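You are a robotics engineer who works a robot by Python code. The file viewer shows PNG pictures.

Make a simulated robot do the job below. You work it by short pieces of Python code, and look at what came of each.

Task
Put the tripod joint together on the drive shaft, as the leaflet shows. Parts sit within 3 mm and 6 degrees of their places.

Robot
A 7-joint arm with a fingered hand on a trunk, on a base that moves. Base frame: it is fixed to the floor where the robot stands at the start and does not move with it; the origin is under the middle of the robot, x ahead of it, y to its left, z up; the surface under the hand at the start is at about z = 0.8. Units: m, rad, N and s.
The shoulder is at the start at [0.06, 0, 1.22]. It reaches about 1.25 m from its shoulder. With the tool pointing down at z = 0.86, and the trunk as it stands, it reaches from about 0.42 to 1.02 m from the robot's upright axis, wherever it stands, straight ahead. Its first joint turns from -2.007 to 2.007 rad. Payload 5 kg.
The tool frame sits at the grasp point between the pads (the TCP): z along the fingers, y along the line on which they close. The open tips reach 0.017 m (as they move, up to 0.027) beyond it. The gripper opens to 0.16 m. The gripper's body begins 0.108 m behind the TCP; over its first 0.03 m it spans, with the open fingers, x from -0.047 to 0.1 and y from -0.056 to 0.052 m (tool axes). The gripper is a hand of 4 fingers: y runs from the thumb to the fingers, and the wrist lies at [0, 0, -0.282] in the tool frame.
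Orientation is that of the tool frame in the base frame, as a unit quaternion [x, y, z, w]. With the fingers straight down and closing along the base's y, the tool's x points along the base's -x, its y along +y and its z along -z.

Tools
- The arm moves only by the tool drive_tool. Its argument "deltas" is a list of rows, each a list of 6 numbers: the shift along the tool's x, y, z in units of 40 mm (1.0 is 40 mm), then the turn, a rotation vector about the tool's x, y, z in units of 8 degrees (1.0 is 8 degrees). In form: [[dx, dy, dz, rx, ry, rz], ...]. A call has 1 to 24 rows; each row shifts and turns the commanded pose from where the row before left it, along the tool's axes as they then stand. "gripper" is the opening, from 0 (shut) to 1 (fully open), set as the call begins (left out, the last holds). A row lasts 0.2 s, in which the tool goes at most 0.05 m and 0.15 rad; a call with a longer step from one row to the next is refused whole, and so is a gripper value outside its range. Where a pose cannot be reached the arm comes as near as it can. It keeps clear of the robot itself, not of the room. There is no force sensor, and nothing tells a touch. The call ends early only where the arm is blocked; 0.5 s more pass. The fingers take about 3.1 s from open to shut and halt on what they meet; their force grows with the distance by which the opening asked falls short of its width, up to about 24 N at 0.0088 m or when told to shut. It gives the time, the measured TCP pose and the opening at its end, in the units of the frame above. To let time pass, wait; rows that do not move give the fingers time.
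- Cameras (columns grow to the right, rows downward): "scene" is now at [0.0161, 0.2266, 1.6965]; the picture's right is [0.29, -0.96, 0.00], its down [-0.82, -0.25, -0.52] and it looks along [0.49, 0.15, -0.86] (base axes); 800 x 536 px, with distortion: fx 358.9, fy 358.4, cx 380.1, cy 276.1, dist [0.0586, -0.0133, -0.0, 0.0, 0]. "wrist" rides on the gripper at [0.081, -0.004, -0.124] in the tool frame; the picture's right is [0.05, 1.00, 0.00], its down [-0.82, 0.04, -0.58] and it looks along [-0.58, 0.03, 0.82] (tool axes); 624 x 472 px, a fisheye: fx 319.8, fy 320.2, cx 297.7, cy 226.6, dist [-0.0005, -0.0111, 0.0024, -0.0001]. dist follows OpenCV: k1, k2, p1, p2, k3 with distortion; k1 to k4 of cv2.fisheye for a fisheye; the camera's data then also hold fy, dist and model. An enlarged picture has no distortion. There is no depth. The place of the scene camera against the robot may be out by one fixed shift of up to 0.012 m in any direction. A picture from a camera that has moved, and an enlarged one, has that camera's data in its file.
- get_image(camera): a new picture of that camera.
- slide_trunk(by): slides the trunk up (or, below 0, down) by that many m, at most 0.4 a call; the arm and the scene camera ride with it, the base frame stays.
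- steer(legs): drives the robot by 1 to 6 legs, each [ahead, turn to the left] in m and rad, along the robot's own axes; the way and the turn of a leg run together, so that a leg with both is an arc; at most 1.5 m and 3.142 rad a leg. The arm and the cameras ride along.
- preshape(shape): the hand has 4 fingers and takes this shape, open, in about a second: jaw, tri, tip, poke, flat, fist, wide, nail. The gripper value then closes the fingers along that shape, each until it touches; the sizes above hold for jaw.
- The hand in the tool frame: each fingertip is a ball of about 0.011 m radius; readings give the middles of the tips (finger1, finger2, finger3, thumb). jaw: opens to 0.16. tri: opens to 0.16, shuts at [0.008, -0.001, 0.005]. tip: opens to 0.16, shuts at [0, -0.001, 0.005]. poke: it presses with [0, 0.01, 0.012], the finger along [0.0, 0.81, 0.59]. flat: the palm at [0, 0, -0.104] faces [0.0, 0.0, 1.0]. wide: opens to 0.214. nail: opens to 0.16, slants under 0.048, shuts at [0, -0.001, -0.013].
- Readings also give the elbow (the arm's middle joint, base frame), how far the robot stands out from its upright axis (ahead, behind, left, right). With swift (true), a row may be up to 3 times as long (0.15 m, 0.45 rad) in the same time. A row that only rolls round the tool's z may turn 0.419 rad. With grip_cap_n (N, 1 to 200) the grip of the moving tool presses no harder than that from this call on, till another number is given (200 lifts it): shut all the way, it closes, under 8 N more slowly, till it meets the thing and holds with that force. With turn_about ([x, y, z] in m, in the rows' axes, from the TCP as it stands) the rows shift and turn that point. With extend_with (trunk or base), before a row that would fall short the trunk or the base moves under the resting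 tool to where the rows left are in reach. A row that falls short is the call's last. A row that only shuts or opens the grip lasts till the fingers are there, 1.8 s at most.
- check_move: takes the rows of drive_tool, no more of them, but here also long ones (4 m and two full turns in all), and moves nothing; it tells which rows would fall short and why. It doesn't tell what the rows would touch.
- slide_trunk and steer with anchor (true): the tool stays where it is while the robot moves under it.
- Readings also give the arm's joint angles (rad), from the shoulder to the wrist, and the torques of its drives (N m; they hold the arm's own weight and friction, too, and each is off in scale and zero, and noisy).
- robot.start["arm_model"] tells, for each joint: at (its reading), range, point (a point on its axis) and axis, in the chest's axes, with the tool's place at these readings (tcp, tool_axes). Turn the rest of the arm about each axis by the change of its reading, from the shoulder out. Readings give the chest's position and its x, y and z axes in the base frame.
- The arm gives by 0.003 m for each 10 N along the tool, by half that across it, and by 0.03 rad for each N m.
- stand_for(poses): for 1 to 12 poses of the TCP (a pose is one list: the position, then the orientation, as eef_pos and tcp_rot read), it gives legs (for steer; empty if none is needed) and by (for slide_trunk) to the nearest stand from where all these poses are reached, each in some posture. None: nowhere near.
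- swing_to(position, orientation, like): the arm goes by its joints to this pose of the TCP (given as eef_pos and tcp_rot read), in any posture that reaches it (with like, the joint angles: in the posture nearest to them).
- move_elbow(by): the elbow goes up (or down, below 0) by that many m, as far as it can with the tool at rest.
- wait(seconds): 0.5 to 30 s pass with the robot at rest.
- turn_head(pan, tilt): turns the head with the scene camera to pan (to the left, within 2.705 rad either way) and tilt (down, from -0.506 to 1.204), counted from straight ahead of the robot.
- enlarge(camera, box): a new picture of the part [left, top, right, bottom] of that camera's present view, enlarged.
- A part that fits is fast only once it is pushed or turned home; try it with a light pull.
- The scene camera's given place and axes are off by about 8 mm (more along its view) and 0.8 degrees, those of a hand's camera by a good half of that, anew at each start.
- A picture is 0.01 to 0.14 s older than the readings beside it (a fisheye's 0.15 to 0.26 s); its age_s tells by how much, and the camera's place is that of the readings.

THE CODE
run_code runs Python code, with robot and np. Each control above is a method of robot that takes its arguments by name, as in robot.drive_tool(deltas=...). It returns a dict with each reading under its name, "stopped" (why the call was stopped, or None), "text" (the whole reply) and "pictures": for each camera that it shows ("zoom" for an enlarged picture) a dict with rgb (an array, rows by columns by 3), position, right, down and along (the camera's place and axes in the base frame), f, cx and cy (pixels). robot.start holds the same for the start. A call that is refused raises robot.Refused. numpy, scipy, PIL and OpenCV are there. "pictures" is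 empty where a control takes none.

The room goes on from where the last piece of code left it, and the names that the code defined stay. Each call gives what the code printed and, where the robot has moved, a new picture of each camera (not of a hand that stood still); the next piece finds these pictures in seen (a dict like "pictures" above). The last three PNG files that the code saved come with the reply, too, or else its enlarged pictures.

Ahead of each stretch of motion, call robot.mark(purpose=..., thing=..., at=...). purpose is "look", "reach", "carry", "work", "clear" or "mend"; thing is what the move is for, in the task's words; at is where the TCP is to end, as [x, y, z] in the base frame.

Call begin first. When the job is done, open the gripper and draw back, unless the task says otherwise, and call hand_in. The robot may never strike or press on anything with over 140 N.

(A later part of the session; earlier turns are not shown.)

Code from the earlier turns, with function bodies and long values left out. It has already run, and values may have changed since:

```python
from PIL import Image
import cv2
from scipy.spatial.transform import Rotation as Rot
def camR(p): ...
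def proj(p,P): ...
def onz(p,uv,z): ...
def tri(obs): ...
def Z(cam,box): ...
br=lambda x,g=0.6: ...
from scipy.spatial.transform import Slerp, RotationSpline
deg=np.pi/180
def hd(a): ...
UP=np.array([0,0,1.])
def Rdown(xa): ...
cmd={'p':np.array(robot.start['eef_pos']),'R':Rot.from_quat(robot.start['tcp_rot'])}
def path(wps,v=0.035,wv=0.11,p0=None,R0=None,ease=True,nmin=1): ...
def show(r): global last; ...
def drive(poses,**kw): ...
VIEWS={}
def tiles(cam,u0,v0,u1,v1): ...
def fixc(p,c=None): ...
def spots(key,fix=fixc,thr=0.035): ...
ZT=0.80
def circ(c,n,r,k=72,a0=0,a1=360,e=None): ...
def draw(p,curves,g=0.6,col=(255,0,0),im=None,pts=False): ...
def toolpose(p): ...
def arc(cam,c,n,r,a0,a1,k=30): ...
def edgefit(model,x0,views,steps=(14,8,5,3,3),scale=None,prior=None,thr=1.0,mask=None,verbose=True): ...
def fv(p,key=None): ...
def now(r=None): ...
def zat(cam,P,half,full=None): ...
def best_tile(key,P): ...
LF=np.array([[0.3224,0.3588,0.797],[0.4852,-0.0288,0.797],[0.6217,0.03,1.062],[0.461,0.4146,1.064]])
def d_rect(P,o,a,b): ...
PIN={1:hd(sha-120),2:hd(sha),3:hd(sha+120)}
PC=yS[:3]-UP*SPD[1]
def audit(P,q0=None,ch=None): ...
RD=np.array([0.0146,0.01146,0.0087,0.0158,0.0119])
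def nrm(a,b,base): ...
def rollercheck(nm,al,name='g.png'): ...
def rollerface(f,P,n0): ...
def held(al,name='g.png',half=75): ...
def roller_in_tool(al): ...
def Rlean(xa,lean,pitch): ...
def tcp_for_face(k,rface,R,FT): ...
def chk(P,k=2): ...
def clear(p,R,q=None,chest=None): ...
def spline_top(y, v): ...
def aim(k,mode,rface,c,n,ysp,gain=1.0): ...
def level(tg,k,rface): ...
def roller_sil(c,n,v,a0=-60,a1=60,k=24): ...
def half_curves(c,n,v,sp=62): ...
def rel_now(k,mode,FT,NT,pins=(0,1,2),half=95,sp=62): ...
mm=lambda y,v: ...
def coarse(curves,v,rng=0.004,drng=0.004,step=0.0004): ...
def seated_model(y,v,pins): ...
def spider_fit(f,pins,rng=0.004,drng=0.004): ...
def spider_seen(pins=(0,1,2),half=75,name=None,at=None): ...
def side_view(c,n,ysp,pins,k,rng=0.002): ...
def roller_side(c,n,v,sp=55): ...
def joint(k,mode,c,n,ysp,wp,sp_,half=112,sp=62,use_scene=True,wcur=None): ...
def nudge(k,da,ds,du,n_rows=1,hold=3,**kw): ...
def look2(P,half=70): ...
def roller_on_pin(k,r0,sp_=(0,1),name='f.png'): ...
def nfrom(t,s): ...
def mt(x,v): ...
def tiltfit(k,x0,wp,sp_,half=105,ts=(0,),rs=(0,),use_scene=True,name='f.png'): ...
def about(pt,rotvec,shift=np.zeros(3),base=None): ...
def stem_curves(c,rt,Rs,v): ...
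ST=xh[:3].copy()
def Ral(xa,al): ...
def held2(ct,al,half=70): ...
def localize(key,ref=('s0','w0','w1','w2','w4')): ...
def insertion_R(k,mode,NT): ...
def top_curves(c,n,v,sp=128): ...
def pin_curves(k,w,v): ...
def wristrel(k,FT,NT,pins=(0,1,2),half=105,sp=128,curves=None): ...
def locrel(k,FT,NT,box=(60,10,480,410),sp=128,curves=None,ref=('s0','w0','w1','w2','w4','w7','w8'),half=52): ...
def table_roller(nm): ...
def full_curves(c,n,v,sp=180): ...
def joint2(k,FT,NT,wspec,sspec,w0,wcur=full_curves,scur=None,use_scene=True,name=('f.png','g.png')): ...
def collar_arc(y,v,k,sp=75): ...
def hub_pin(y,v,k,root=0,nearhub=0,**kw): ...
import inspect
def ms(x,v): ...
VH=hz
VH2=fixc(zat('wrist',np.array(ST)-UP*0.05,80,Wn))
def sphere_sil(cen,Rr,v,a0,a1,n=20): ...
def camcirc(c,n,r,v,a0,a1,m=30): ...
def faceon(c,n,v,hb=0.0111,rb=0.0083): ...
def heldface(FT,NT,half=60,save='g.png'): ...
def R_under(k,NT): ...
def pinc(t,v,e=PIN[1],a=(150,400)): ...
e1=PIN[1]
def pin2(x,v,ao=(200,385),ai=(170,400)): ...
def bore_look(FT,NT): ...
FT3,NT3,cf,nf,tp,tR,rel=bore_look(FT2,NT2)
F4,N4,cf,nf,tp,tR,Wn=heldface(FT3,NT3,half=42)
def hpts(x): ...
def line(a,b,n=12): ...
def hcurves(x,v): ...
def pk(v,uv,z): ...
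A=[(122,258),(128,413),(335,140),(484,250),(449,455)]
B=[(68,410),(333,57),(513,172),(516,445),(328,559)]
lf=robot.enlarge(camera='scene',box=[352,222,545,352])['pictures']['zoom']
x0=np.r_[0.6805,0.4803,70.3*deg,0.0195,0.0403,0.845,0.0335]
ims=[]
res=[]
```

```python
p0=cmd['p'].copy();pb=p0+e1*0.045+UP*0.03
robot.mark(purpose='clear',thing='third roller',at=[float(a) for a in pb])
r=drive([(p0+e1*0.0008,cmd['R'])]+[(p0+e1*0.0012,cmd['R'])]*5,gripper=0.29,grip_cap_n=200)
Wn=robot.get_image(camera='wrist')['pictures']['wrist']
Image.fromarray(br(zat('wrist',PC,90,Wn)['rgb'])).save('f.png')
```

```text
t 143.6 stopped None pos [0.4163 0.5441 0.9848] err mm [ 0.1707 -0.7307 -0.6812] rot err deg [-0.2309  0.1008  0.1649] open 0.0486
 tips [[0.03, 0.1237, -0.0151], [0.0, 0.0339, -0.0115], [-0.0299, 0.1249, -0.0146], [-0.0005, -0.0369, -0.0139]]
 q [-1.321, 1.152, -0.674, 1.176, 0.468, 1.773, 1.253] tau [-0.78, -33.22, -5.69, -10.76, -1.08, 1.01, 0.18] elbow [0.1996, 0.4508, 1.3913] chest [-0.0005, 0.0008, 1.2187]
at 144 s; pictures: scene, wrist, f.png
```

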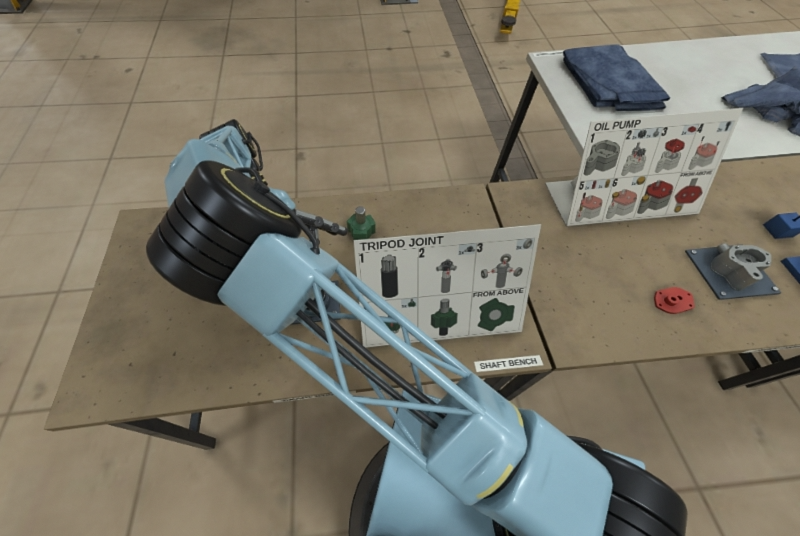

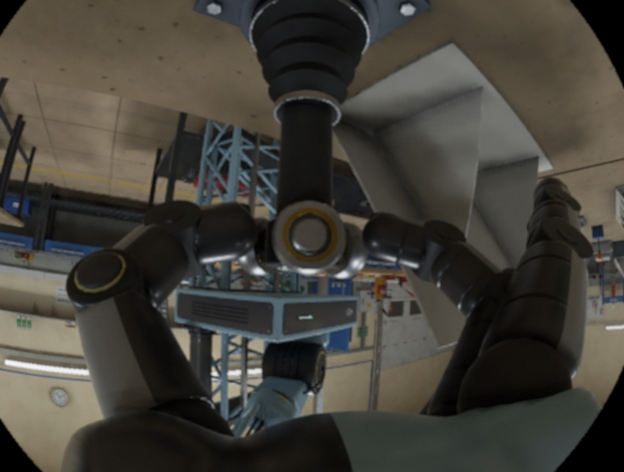

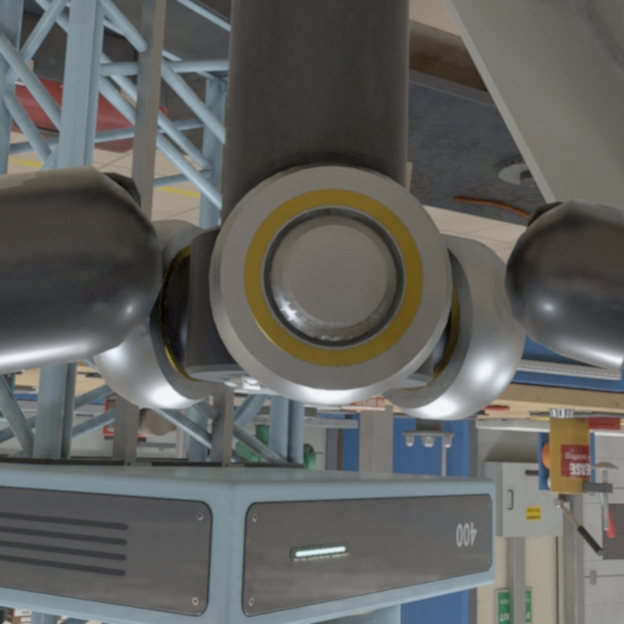

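```python
Rh=Rdown(101);ph=np.array([0.6805,0.4802,0.955])
p0=cmd['p'].copy();sl=Slerp([0,1],Rot.concatenate([cmd['R'],Rh]))
wps=[(p0+e1*0.02+UP*0.004,cmd['R']),(p0+e1*0.05+UP*0.015+[0.01,0,0],sl(0.1)),(np.array([0.58,0.555,0.995]),sl(0.65)),(ph,Rh)]
P=path(wps,v=0.032,wv=0.11);Q=audit(P);print(chk(P))
robot.mark(purpose='reach',thing='housing',at=[0.6805,0.4802,0.89])
r=drive(P)
r=robot.preshape(shape='tip');show(r)
sv=Z('scene',[272,232,338,285]);Image.fromarray(br(sv['rgb'])).save('f.png')
```

```text
rows 14 min clear leaf 74 strut 234 table 142 shaft 11 pins 3 hous 34 ik err 0.0 q end [-0.8   0.88 -0.24  1.42  0.24  0.87  0.3 ] max|q| [1.29 1.17 0.63 1.42 0.45 1.82 1.3 ]
every row is in reach
t 146.9 stopped None pos [0.6806 0.4806 0.954 ] err mm [ 0.1  0.4 -1. ] rot err deg [ 0.0574  0.2497 -0.2883] open 0.0486
 tips [[0.0302, 0.1249, -0.016], [0.0, 0.0339, -0.0115], [-0.0299, 0.1249, -0.0146], [-0.0005, -0.0369, -0.0139]]
 q [-0.962, 0.932, -0.497, 1.421, 0.506, 0.916, 0.136] tau [0.71, -31.82, -3.81, -12.01, -0.25, -0.28, 0.16] elbow [0.3203, 0.336, 1.4879] chest [-0.0008, 0.0008, 1.2189]
t 147.8 stopped None pos [0.6806 0.4795 0.9525] err mm [ 0.1 -0.7 -2.5] rot err deg [-0.0155  0.1613  0.1955] open 0.1586
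 tips [[0.0302, 0.1249, -0.016], [0.0003, 0.089, 0.0059], [-0.0299, 0.1249, -0.0146], [0.0, -0.0902, 0.0053]]
 q [-0.96, 0.932, -0.496, 1.421, 0.503, 0.916, 0.131] tau [0.34, -32.22, -5.05, -12.96, -0.1, -0.24, -0.09] elbow [0.3193, 0.3329, 1.4883] chest [-0.0005, 0.0007, 1.2189]
at 148 s; pictures: scene, wrist, f.png
```

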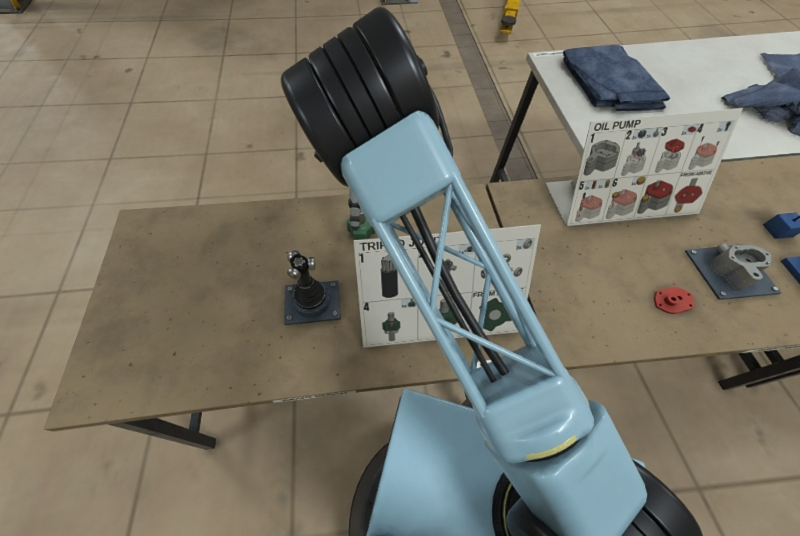

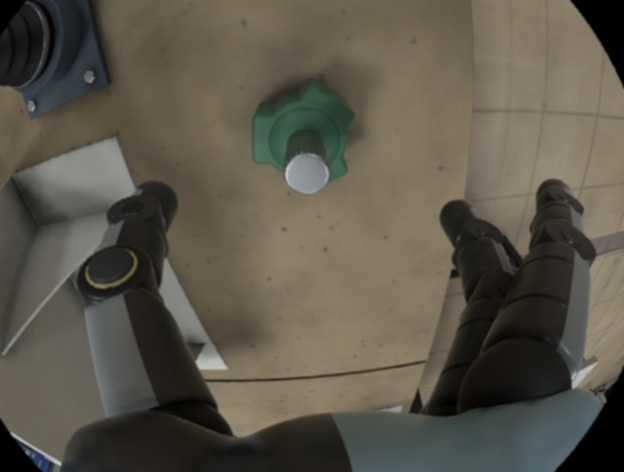

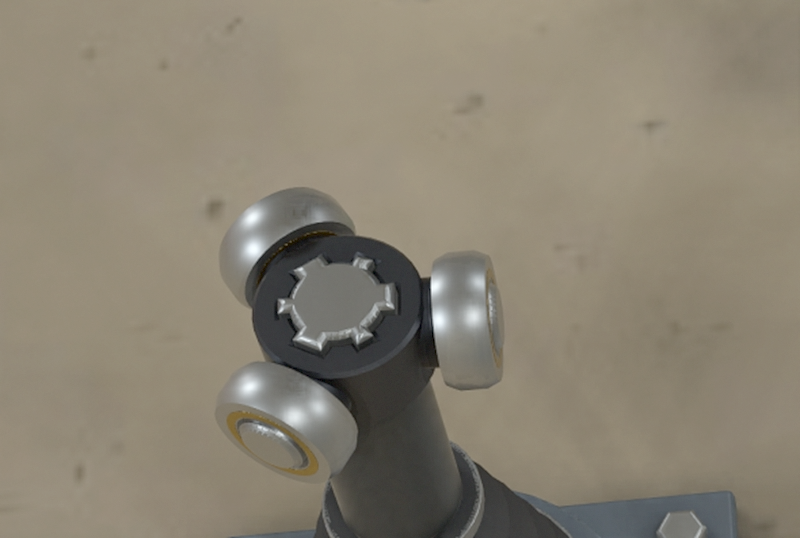

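```python
SREF=fixc(zat('scene',PC,30));SREF2=fixc(zat('scene',PC+UP*0.02,45))
Wn,tp,tR=now();VIEWS['wh3']=dict(full=Wn,tiles=tiles('wrist',60,10,480,410));localize('wh3',ref=('s0','w0','w1','w2','w4','w7','w8'))
VH3=fixc(zat('wrist',np.array(ST)-UP*0.045,70,Wn))
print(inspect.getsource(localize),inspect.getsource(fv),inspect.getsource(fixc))
Image.fromarray(br(VH3['rgb'])).save('f.png')
```

```text
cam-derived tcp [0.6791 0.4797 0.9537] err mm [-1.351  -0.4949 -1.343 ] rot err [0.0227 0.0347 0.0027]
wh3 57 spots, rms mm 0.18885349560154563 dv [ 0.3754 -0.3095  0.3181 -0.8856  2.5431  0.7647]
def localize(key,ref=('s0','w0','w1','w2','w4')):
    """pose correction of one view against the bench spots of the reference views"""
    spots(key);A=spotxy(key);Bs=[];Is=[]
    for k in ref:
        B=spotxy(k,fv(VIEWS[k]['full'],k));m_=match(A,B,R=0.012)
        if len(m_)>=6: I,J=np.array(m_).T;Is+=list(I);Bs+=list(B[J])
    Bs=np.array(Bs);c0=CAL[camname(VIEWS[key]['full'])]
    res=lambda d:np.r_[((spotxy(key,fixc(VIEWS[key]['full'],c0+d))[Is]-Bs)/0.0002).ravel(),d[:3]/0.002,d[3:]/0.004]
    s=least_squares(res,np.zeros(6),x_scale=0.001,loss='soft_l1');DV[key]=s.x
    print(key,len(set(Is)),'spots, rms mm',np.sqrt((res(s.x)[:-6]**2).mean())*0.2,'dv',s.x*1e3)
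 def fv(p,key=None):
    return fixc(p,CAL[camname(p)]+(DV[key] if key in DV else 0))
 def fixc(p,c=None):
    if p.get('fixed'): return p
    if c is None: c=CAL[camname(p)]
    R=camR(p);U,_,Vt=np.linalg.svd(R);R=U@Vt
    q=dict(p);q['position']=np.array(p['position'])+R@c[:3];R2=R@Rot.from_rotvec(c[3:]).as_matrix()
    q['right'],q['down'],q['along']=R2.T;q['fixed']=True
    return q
at 148 s; pictures: f.png
```

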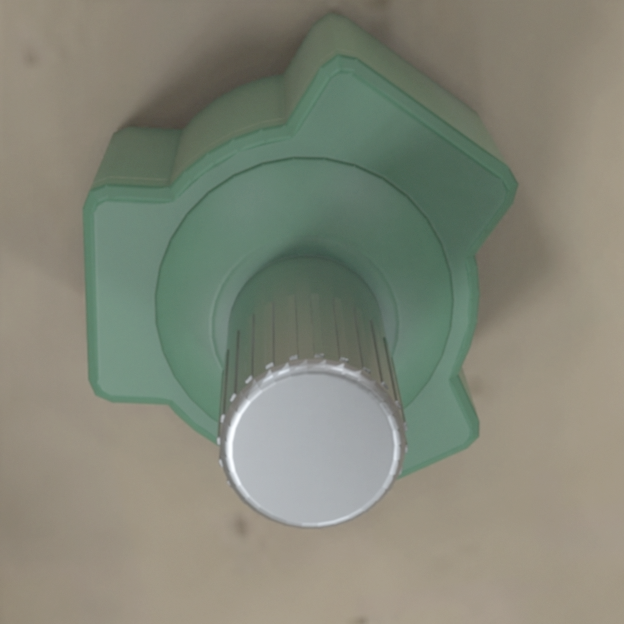

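```python
HD=np.array([0.0198,0.0402,0.0335,0.0470,0.0288,0.0482,0.1056,0.0123,0.0012]) # hw,ro,rb,z outer top,r cone,z cone,z stem top,r top, z outer bottom
def hlocal(D):
    hw,ro,rb,zt,rc,zc,zs,rt,zb=D;out=[];ri=np.sqrt(rb*rb-hw*hw)
    for z in (zt,zb):
        for k in range(3):
            e=hd(120*k);s=np.cross(UP,e);c0=UP*z
            out+=[line(c0+e*ro-s*(hw-0.004),c0+e*ro+s*(hw-0.004),18),line(c0+e*(ri+0.002)+s*hw,c0+e*(ro-0.004)+s*hw,6),line(c0+e*(ri+0.002)-s*hw,c0+e*(ro-0.004)-s*hw,6)]
            a0=np.arcsin(hw/rb)+0.07;a=np.linspace(a0,120*deg-a0,12);out.append(c0+rb*(np.outer(np.cos(a),e)+np.outer(np.sin(a),s)))
    a=np.linspace(0,2*np.pi,72)
    out.append(np.c_[rc*np.cos(a),rc*np.sin(a),zc+0*a]);out.append(np.c_[rt*np.cos(a),rt*np.sin(a),zs+0*a])
    return out
def hinside(P,D,m=0.0006):
    hw,ro,rb,zt,rc,zc,zs,rt,zb=D;r=np.hypot(P[...,0],P[...,1]);z=P[...,2]
    b=r<rb-m
    for k in range(3):
        e=hd(120*k);s=np.cross(UP,e);b|=(P@e>0)&(P@e<ro-m)&(abs(P@s)<hw-m)
    return (b&(z>0)&(z<zt))|((r<0.0155)&(z>zc)&(z<zs-0.001))|((z>zc+0.001)&(z<zc+0.008)&(r<rc-(z-zc)*1.6))
def hpose(x): return x[:3],Rot.from_rotvec([x[3],x[4],0])*Rot.from_rotvec([0,0,x[5]])
def hmodel(x,v,D=None):
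    p,R=hpose(x);return [p+R.apply(c) for c in hlocal(HD if D is None else D)]
def hvis(x,v,D=None,top=True):
    D=HD if D is None else D;p,R=hpose(x);cam=R.inv().apply(v['position']-p);L=np.vstack(hlocal(D));d=cam-L;d/=np.linalg.norm(d,axis=1,keepdims=True)
    ok=~hinside(L[:,None]+d[:,None]*np.arange(0.0015,0.13,0.001)[None,:,None],D).any(1)
    U=np.clip(proj(v,p+R.apply(L)).round().astype(int),5,min(v['rgb'].shape[:2])-6);g=v['rgb'].astype(int);gr=np.zeros(len(U),bool)
    for dx,dy in ((-5,0),(5,0),(0,5),(0,-5)):
        q=g[U[:,1]+dy,U[:,0]+dx];gr|=(q[:,1]>q[:,0]*1.12)
    gr[-72:]=top
    return ok&gr
def hdraw(x,v,D=None):
    L=np.vstack(hmodel(x,v,D));return draw(v,[L[v['vis']]],pts=True)
VV=[VH,VH2,VH3];X0=[np.r_[0.6799,0.4798,ZT,0,0,71.5*deg],np.r_[0.6803,0.4805,ZT,0,0,71.5*deg],np.r_[0.680,0.4798,ZT,0,0,71.5*deg]]
for i,v in enumerate(VV):
    v['i']=i;X0[i][:3]+=coarse([np.vstack(hmodel(X0[i],v))[-144:-72]],v,0.002,0.0002,0.0002) if False else 0;v['vis']=hvis(X0[i],v,top=(i==2))
def mm(x,v):
    i=v['i'];return hmodel(np.r_[x[10+3*i:13+3*i],0,0,x[9]],v,x[:9])
x0=np.r_[HD,71.5*deg,X0[0][:3],X0[1][:3],X0[2][:3]]
x=edgefit(mm,x0,VV,steps=(8,6,4,3,3),scale=np.r_[[.001]*9,0.02,[.001]*9],mask=lambda v,U:v['vis'],prior=lambda x:np.r_[(x[10:]-x0[10:])/0.0005,(x[8]-0.0012)/0.0001])
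print(x[:9]*1e3,x[9]/deg,x[10:].reshape(3,3))
Image.fromarray(np.hstack([hdraw(np.r_[x[10+3*i:13+3*i],0,0,x[9]],VV[i],x[:9]) for i in (0,2)])).save('f.png')
```

```text
fit: [(172, 396, 0.32), (99, 396, 0.31), (243, 396, 0.36)]
[ 20.6653  40.9146  32.5557  45.4283  27.8432  47.3925 106.1085  12.8348   1.2097] 71.57684557091162 [[0.6801 0.479  0.797 ]
 [0.6797 0.4816 0.7977]
 [0.6795 0.4798 0.7979]]
at 148 s; pictures: f.png
```

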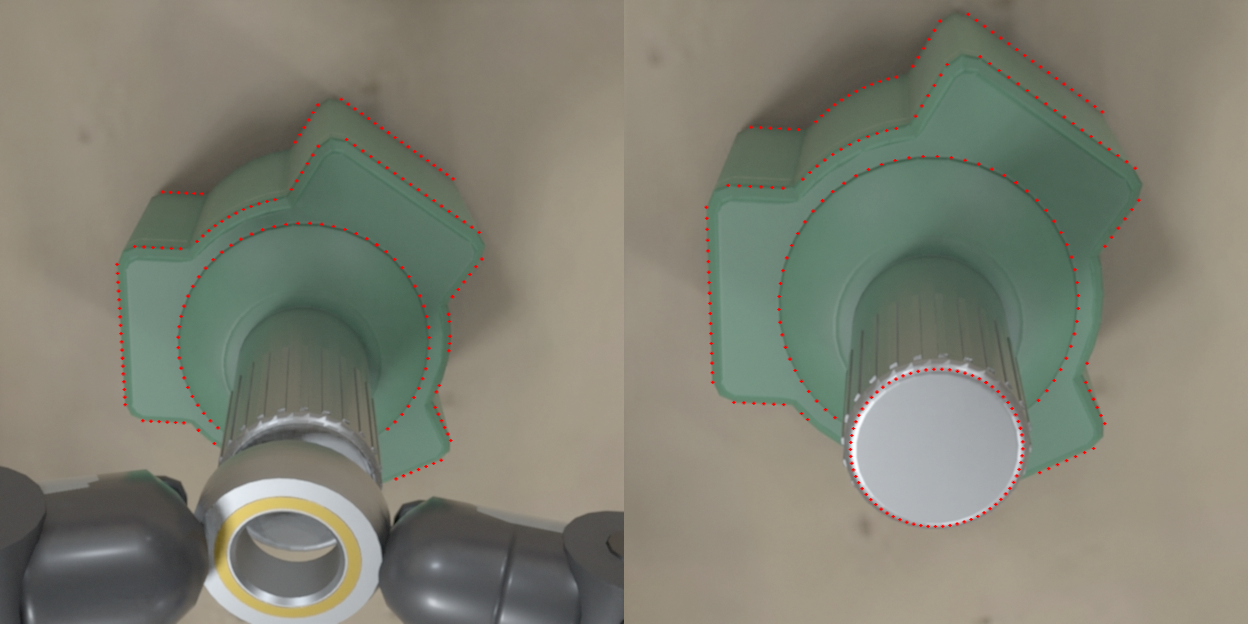

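```python
HD=x[:9].copy();HX=np.r_[x[16:19],0,0,x[9]]
def house(xg,half=120,fixtilt=False,top=True,save='g.png'):
    """xg: guess in world; returns pose in world (camera-derived) and in tool"""
    Wn,tp,tR=now();p,R=hpose(xg);v=fixc(zat('wrist',p+R.apply([0,0,0.062]),half,Wn));v['vis']=hvis(xg,v,top=top)
    pr=(lambda x:x[3:5]/0.0005) if fixtilt else None
    x=edgefit(hmodel,xg,[v],steps=(12,8,6),scale=np.r_[[.001]*3,[.02]*3],mask=lambda v,U:v['vis'],prior=pr)
    v['vis']=hvis(x,v,top=top)
    x=edgefit(hmodel,x,[v],steps=(4,3,3),scale=np.r_[[.001]*3,[.02]*3],mask=lambda v,U:v['vis'],prior=pr)
    p,R=hpose(x);pt=tR.inv().apply(p-tp);Rt=tR.inv()*R
    print('housing base',p,'tilt',x[3:5]/deg,'yaw',x[5]/deg,'| base in tool',pt*1e3,'stem at pads',tR.inv().apply(p+R.apply([0,0,0.0876])-tp)*1e3)
    if save: Image.fromarray(hdraw(x,v)).save(save)
    return x,pt,Rt,tp,tR,Wn,v
tg=(cmd['p']+np.array([0.0004,0.0001,0])+UP*(0.890-tp[2]),cmd['R'])
P=path([tg],v=0.0075)
r=drive(P+[tg]*3,gripper=0.3)
xh,pt,Rt,tp,tR,Wn,v=house(HX,half=85,fixtilt=True)
```

```text
t 150.5 stopped None pos [0.6815 0.4782 0.8889] err mm [ 0.6   -2.1   -2.443] rot err deg [-0.0155  0.1613  0.1955] open 0.0497
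 tips [[0.0304, 0.124, -0.0153], [0.0001, 0.0332, 0.0059], [-0.0299, 0.1249, -0.0146], [-0.0005, -0.0389, 0.004]]
 q [-0.934, 1.009, -0.452, 1.415, 0.522, 0.838, 0.117] tau [0.32, -32.09, -3.62, -11.79, -0.26, -0.2, 0.0] elbow [0.3402, 0.3466, 1.4522] chest [-0.0005, 0.0007, 1.2189]
 cam-derived tcp [0.6811 0.4792 0.8896] err mm [ 0.1595 -1.0789 -1.7356] rot err [-0.0695 -0.0339  0.0479]
fit: [(222, 396, 0.89)]
fit: [(199, 396, 0.47)]
housing base [0.6807 0.4796 0.7969] tilt [-0.013  -0.0185] yaw 71.86967193852881 | base in tool [ 0.5374 -0.322  92.689 ] stem at pads [ 0.448  -0.3154  5.089 ]
at 151 s; pictures: scene, wrist, g.png
```

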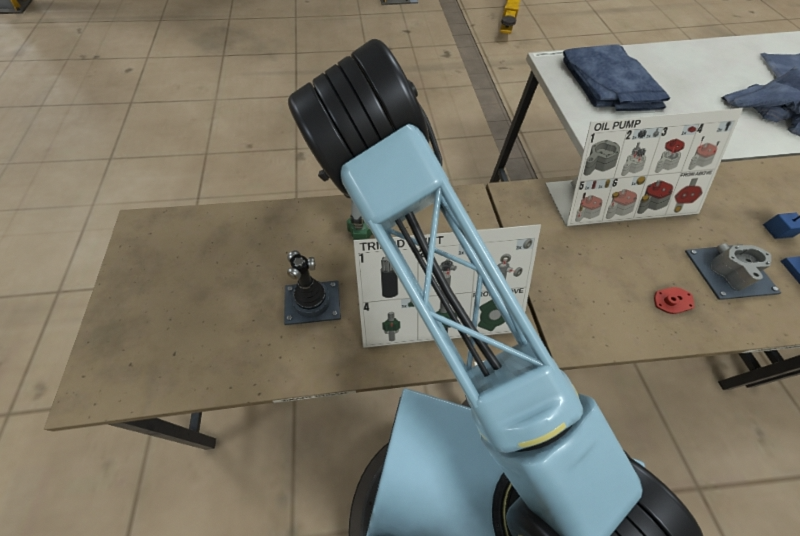

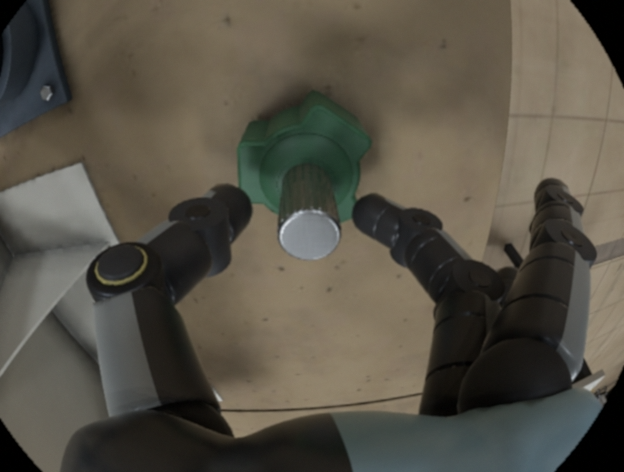

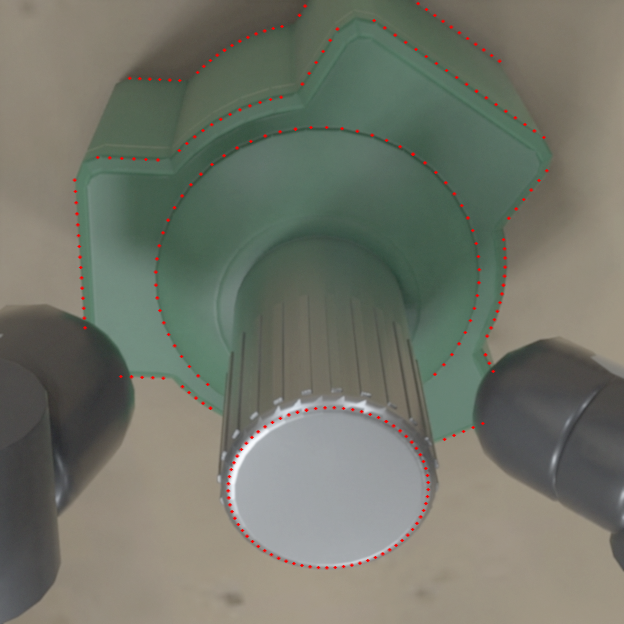

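```python
xh0,pt0,Rt0=xh.copy(),pt.copy(),Rt
xfree=house(xh,half=95,save=None)[0]
r=robot.drive_tool(deltas=[[0,0,0,0,0,0]]*2,gripper=0,grip_cap_n=200);show(r)
xh,pt,Rt,tp,tR,Wn,v=house(xh,half=95)
```

```text
cam-derived tcp [0.6811 0.4792 0.8896] err mm [ 0.1595 -1.0789 -1.7356] rot err [-0.0695 -0.0339  0.0479]
fit: [(251, 396, 0.73)]
fit: [(215, 396, 0.4)]
housing base [0.6807 0.4796 0.7972] tilt [-0.2607 -0.0925] yaw 71.73688405098683 | base in tool [ 0.5071 -0.2726 92.3596] stem at pads [ 0.8111 -0.3045  4.7602]
t 152.6 stopped None pos [0.6812 0.4781 0.8884] err mm [ 0.3   -2.2   -2.943] rot err deg [0.0729 0.0885 0.1228] open 0.0231
 tips [[0.0299, 0.1063, -0.0019], [-0.0002, 0.02, 0.0058], [-0.0298, 0.1065, -0.0015], [0.0005, -0.0239, 0.0033]]
 q [-0.934, 1.009, -0.454, 1.417, 0.524, 0.836, 0.119] tau [0.38, -33.22, -4.27, -13.77, -0.2, -0.45, -0.01] elbow [0.3402, 0.3466, 1.4522] chest [-0.0005, 0.0007, 1.2189]
 cam-derived tcp [0.6798 0.4799 0.8892] err mm [-1.1342 -0.3843 -2.1107] rot err [-0.0087 -0.0598 -0.0606]
fit: [(223, 396, 0.72)]
fit: [(196, 396, 0.46)]
housing base [0.6798 0.4805 0.7975] tilt [-0.0589 -0.1275] yaw 71.87849923648884 | base in tool [ 0.6167  0.0959 91.7396] stem at pads [0.7116 0.0088 4.1397]
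at 153 s; pictures: scene, wrist, g.png
```

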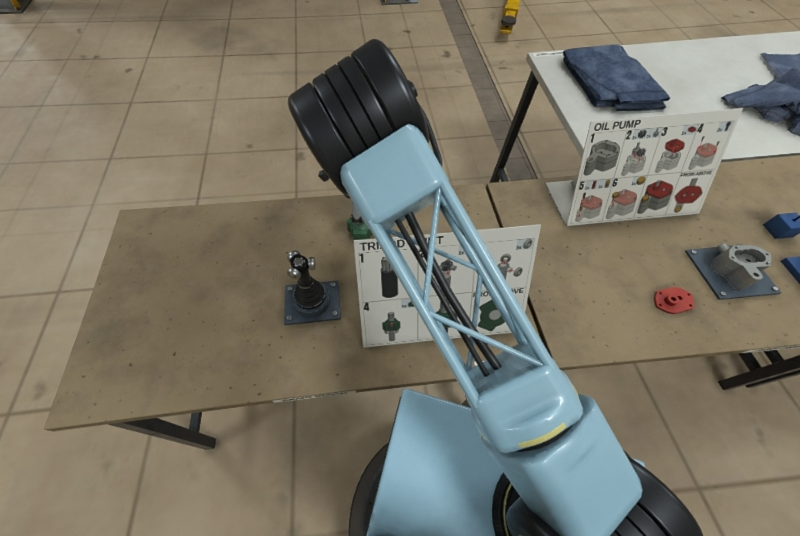

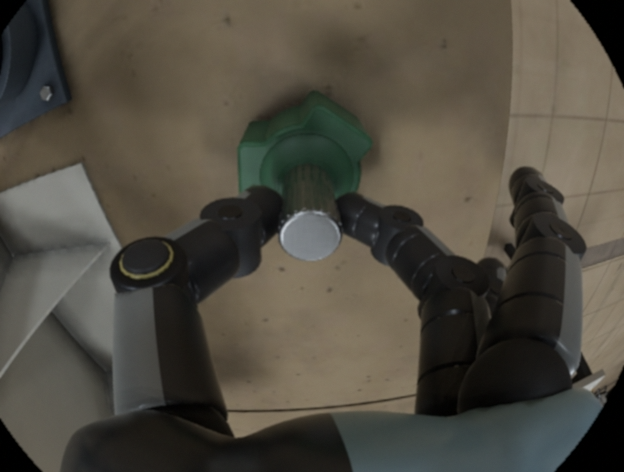

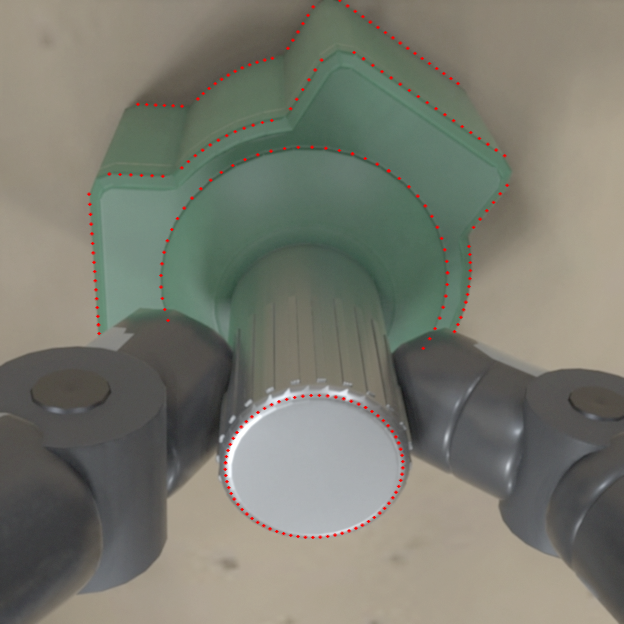

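```python
def guess(pt,Rt):
    Wn=robot.get_image(camera='wrist')['pictures']['wrist'];tp,tR=toolpose(Wn);p=tp+tR.apply(pt);R=tR*Rt
    z=R.apply(UP);ax=np.cross(UP,z);yaw=(Rot.from_rotvec(ax).inv()*R).as_rotvec()[2]
    return np.r_[p,ax[:2],yaw]
p0=cmd['p'].copy()
robot.mark(purpose='carry',thing='housing',at=[0.4066,0.5333,1.06])
r=drive([(p0+UP*h,cmd['R']) for h in (0.003,0.008,0.015,0.021,0.025)]+[(p0+UP*0.025,cmd['R'])]*3)
xh,pt1,Rt1,tp,tR,Wn,v=house(guess(pt,Rt),half=95)
```

```text
t 155.2 stopped None pos [0.6809 0.4814 0.9156] err mm [ 0.     1.1   -0.743] rot err deg [-0.0884  0.0729  0.1955] open 0.0221
 tips [[0.0298, 0.0948, 0.0051], [0.0, 0.0214, 0.0059], [-0.0298, 0.0954, 0.0038], [0.0004, -0.0227, 0.0039]]
 q [-0.946, 0.977, -0.469, 1.421, 0.515, 0.867, 0.124] tau [-1.06, -37.3, -5.76, -15.8, -0.31, -0.24, 0.1] elbow [0.331, 0.3428, 1.4685] chest [-0.0001, 0.0011, 1.2189]
 cam-derived tcp [0.6803 0.4798 0.9155] err mm [-0.602  -0.5387 -0.8071] rot err [-0.1056  0.0288  0.1016]
fit: [(224, 396, 0.71)]
fit: [(205, 396, 0.46)]
housing base [0.6796 0.4797 0.8231] tilt [-0.706   0.6021] yaw 72.08651849044537 | base in tool [ 0.2226 -0.6515 92.4006] stem at pads [0.9545 0.3854 4.8098]
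at 155 s; pictures: scene, wrist, g.png
```

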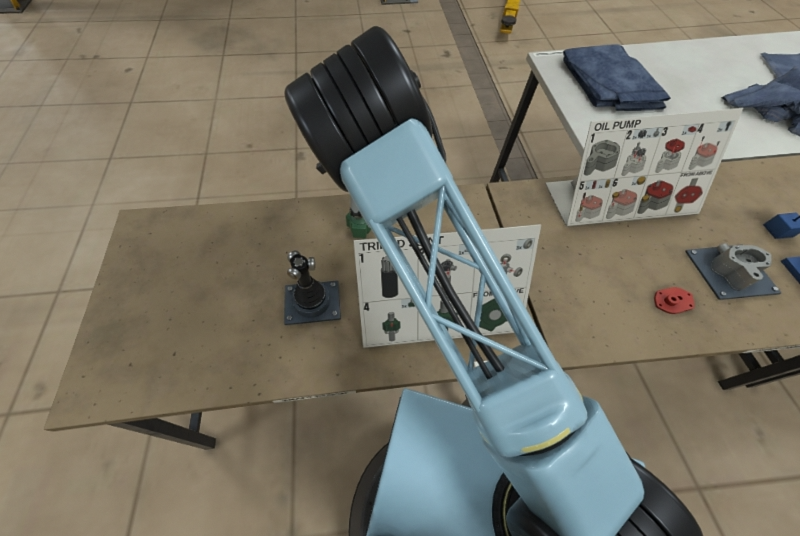

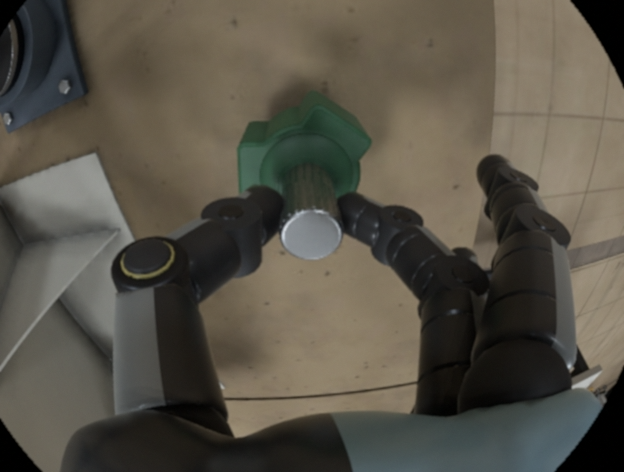

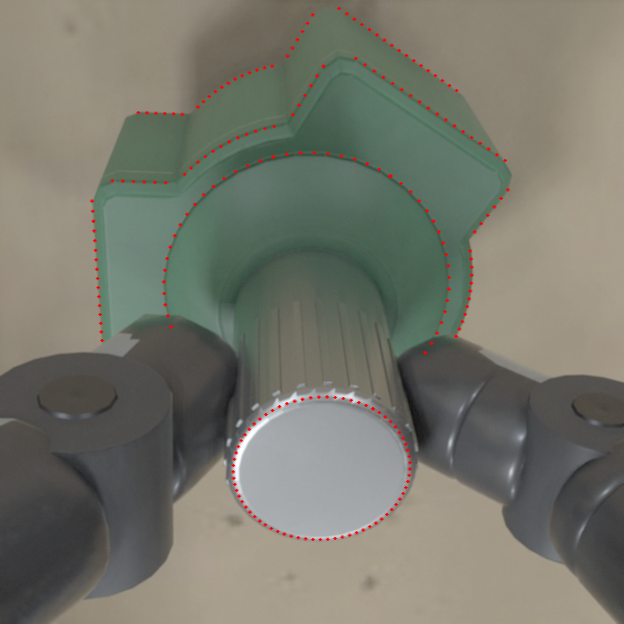

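```python
PA=np.arctan2(PIN[1][1],PIN[1][0]);print(PA/deg,PC)
Rt_=Rot.from_rotvec([0,0,PA])*Rt1.inv()          # tool orientation for an upright, aligned housing
xa=np.arctan2(*Rt_.apply([1,0,0])[1::-1])/deg;print(xa)
Rf=Slerp([0,1],Rot.concatenate([Rdown(xa),Rt_]))(0.5)
pf=np.r_[PC[:2],1.032]-Rf.apply(pt1)
p0=cmd['p'].copy();sl=Slerp([0,1],Rot.concatenate([cmd['R'],Rf]))
wps=[(np.array([0.655,0.495,1.0]),sl(0.15)),(np.array([0.585,0.525,1.095]),sl(0.5)),(np.array([0.49,0.54,1.135]),sl(0.85)),(pf,Rf)]
P=path(wps,v=0.024,wv=0.1);Q=audit(P);print(chk(P))
B=np.array([p+R.apply(pt1) for p,R in P]);print(np.c_[B.round(3),np.linalg.norm(B[:,:2]-PC[:2],axis=1).round(3),d_rect(B,LF[0],LF[1]-LF[0],LF[3]-LF[0]).round(3)])
```

```text
53.37175347559477 [0.4066 0.5333 0.9931]
82.389241733254
rows 19 min clear leaf 90 strut 235 table 113 shaft 117 pins 114 hous 5 ik err 0.0 q end [-1.3   0.45 -0.39  1.81  0.21  0.91  0.95] max|q| [1.3  0.96 0.48 1.81 0.5  1.03 0.95]
every row is in reach
[[0.678 0.482 0.834 0.277 0.31 ]
 [0.674 0.485 0.853 0.272 0.298]
 [0.667 0.488 0.875 0.265 0.283]
 [0.659 0.493 0.896 0.256 0.268]
 [0.65  0.497 0.916 0.246 0.252]
 [0.64  0.503 0.936 0.235 0.237]
 [0.628 0.509 0.955 0.223 0.221]
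 [0.615 0.515 0.973 0.209 0.205]
 [0.6   0.521 0.989 0.194 0.19 ]
 [0.583 0.526 1.004 0.177 0.176]
 [0.564 0.53  1.016 0.158 0.162]
 [0.545 0.535 1.027 0.138 0.151]
 [0.524 0.538 1.036 0.117 0.141]
 [0.502 0.54  1.042 0.095 0.134]
 [0.479 0.54  1.043 0.072 0.129]
 [0.456 0.539 1.042 0.049 0.127]
 [0.433 0.537 1.039 0.027 0.128]
 [0.415 0.535 1.035 0.009 0.13 ]
 [0.407 0.533 1.032 0.    0.131]]
at 155 s; pictures: scene, wrist
```

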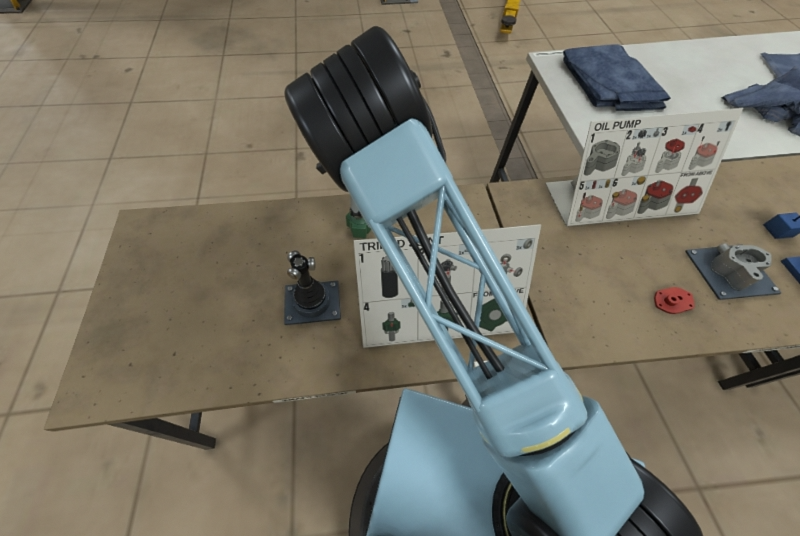

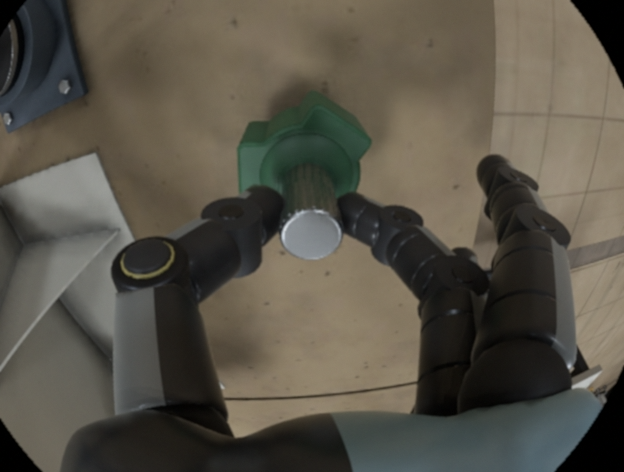

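```python
r=drive(P+[P[-1]]*4)
xh,pt2,Rt2,tp,tR,Wn,v=house(guess(pt1,Rt1),half=95)
sv=fixc(zat('scene',PC+UP*0.04,48));Image.fromarray(br(sv['rgb'])).save('f.png')
```

```text
t 159.9 stopped None pos [0.406  0.5327 1.1234] err mm [-0.58    0.0164 -1.0011] rot err deg [-0.0415  0.1955 -0.005 ] open 0.0221
 tips [[0.0298, 0.0948, 0.0051], [0.0, 0.0214, 0.0059], [-0.0298, 0.0954, 0.0038], [0.0004, -0.0227, 0.0039]]
 q [-1.522, 0.51, -0.688, 1.817, 0.393, 0.948, 0.799] tau [-0.11, -24.94, -4.5, -17.94, -0.19, -0.1, -0.11] elbow [0.1028, 0.2723, 1.6404] chest [-0.0002, 0.0011, 1.2195]
 cam-derived tcp [0.4048 0.5339 1.1222] err mm [-1.7636  1.1952 -2.2136] rot err [ 0.0741  0.0365 -0.1489]
fit: [(226, 396, 0.81)]
fit: [(189, 396, 0.44)]
housing base [0.4042 0.5347 1.0293] tilt [0.162  0.8327] yaw 53.76781375844363 | base in tool [ 0.2325 -1.158  92.8552] stem at pads [0.6298 0.5848 5.2735]
at 160 s; pictures: scene, wrist, g.png, f.png
```

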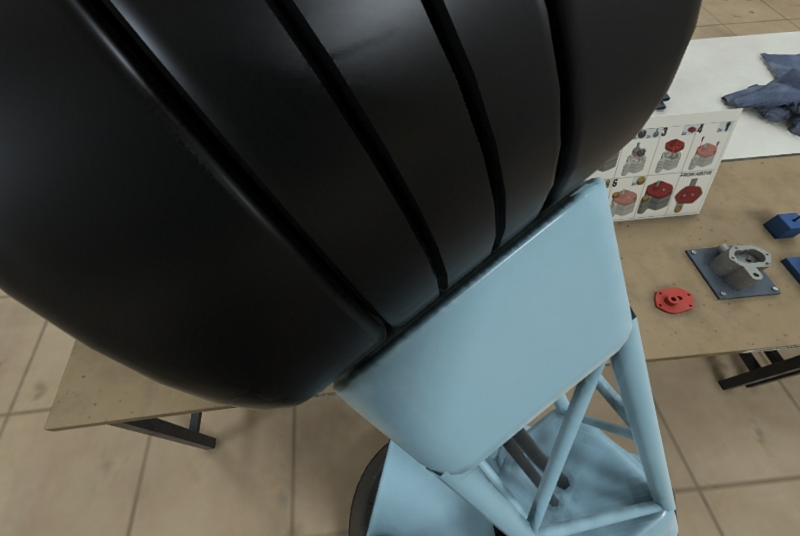

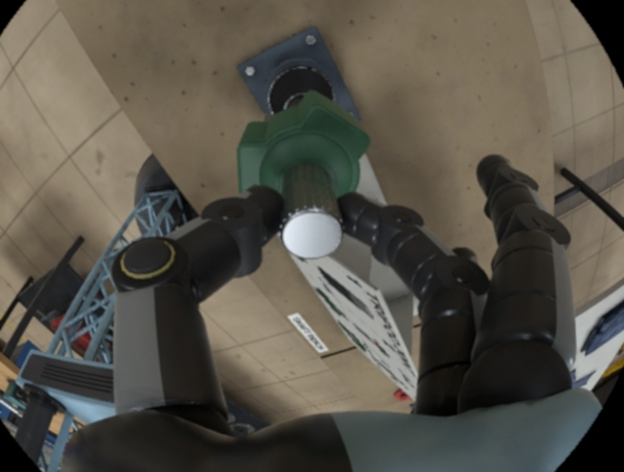

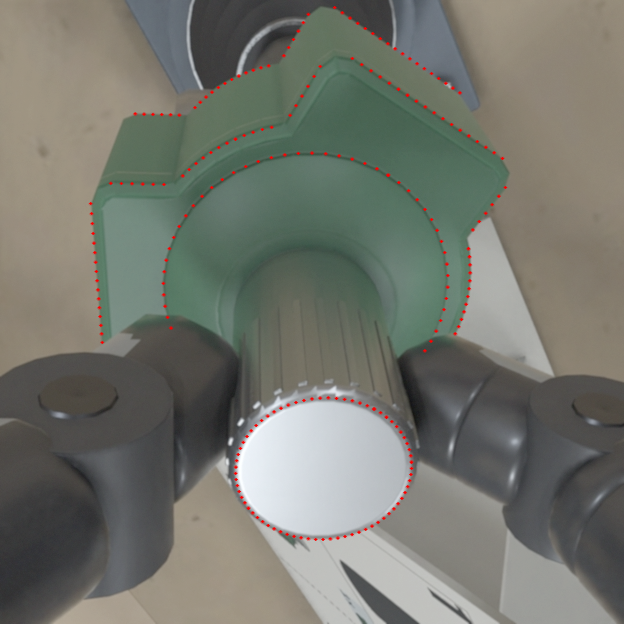

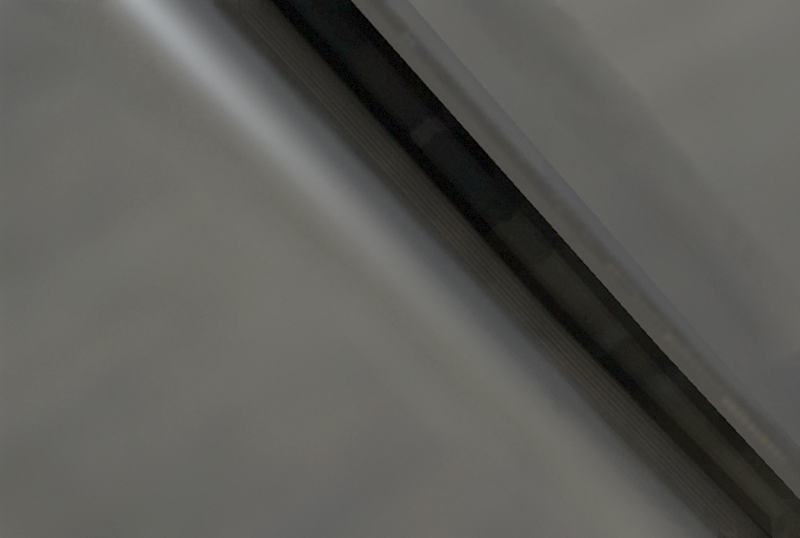

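```python
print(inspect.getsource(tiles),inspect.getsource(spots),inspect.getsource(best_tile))
def hloc(key,xh,Wn,box=(70,0,500,300),ref=('s0','w0','w1','w2','w4','w7','w8')):
    VIEWS[key]=dict(full=Wn,tiles=tiles('wrist',*box));localize(key,ref=ref)
    f0=fixc(Wn);f1=fv(Wn,key);M=camR(f1)@camR(f0).T
    p,R=hpose(xh);p1=f1['position']+M@(p-f0['position']);R1=Rot.from_matrix(M)*R
    z=R1.apply(UP);ax=np.cross(UP,z);yaw=(Rot.from_rotvec(ax).inv()*R1).as_rotvec()[2]
    print('LOC base rel spider mm',(p1-PC)*1e3,'tilt',ax[:2]/deg,'yaw err',(yaw-PA)/deg)
    return p1,R1,ax,yaw-PA
p1,R1,ax,dy=hloc('wk',xh,Wn)
bz=fv(zat('wrist',np.r_[PC[:2],0.87],45,Wn),'wk');Image.fromarray(br(bz['rgb'])).save('f.png')
ims=[]
for k in ('w4','w5','w7','w8'):
    try:
        t=best_tile(k,np.r_[PC[:2],0.89]);ims.append(cv2.resize(br(t['rgb']),(400,400)));print(k,t['position'])
    except Exception as e: print(k,e)
Image.fromarray(np.hstack(ims)).save('g.png')
```

```text
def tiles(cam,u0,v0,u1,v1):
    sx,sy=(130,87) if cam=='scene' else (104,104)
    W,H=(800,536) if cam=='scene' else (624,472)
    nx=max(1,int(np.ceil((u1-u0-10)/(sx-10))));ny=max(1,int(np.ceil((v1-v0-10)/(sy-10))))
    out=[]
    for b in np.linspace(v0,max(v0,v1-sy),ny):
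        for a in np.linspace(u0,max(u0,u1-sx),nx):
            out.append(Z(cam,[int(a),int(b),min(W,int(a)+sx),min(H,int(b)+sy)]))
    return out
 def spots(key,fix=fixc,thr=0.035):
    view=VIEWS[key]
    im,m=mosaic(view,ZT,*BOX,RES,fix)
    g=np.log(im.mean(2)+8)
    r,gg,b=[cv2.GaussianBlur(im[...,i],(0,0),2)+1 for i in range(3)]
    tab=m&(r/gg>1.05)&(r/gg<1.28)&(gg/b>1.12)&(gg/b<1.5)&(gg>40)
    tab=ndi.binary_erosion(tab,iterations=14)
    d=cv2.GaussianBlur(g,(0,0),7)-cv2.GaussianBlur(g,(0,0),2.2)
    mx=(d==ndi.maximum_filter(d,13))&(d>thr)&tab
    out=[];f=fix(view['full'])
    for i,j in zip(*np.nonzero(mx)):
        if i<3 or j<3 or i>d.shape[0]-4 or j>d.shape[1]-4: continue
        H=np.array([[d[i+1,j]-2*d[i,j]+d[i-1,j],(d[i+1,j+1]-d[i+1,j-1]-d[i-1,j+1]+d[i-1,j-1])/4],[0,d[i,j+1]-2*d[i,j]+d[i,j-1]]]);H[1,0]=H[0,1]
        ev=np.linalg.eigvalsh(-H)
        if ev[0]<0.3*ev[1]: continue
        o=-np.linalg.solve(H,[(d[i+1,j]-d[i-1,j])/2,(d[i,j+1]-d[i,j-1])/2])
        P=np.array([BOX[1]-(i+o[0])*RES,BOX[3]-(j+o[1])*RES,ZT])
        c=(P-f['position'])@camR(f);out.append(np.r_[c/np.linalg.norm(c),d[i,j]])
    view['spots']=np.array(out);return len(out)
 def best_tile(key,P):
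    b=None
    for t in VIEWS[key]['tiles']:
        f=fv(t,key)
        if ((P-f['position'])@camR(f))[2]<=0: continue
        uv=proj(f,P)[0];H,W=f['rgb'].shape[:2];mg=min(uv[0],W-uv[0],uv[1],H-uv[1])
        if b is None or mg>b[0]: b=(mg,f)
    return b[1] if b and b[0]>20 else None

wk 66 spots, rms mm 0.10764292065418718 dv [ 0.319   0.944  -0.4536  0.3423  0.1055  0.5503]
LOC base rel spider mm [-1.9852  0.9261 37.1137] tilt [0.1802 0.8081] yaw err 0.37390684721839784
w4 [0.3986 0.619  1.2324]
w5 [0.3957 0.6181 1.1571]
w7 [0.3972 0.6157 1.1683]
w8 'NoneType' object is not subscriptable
at 160 s; pictures: f.png, g.png
```

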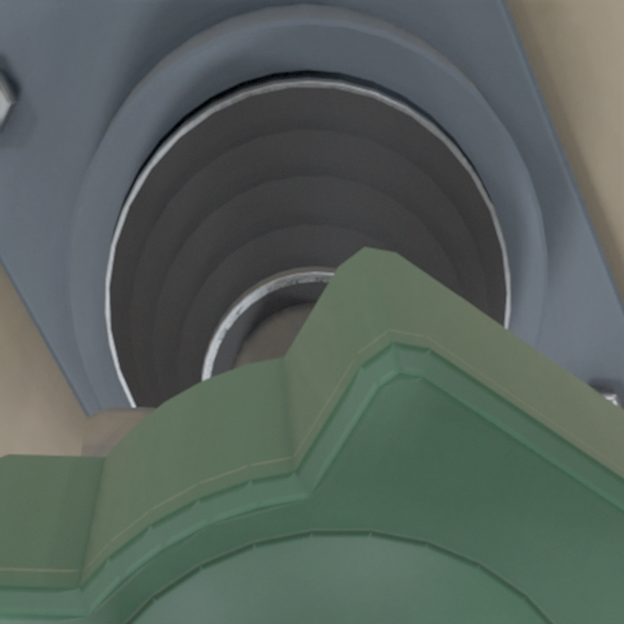

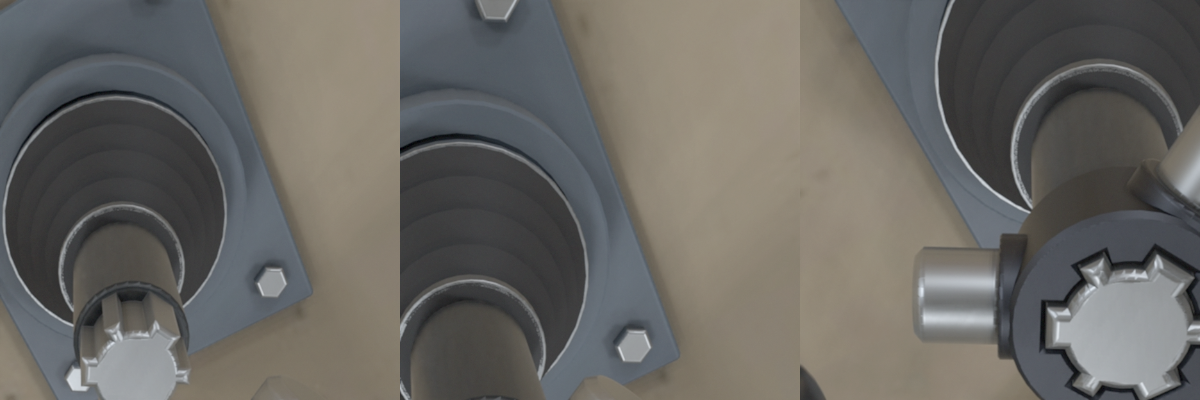

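```python
def roller_wire(k,r_in=0.0211):
    out=[]
    for t in np.linspace(-RD[4]/2,RD[4]/2,7):
        out.append(circ(PC+PIN[k]*(r_in+RD[4]/2+t),PIN[k],np.sqrt(RD[3]**2-t*t),60,-180,180,e=UP))
    return out
t4=best_tile('w4',np.r_[PC[:2],0.89])
def rings(x,v): return [arc(v['position'],np.r_[x[0:2],x[2]],UP,x[3],80,280,50),arc(v['position'],np.r_[x[0:2],x[4]],UP,x[5],100,260,30)]
rz=fv(zat('wrist',PC+PIN[2]*0.02+hd(83)*0.012,22,Wn),'wk')
Image.fromarray(np.hstack([br(rz['rgb']),draw(rz,roller_wire(2))])).save('f.png')
sc=draw(SREF,sum([roller_wire(k) for k in (1,2,3)],[]));Image.fromarray(sc).save('g.png')
```

```text
at 160 s; pictures: f.png, g.png
```

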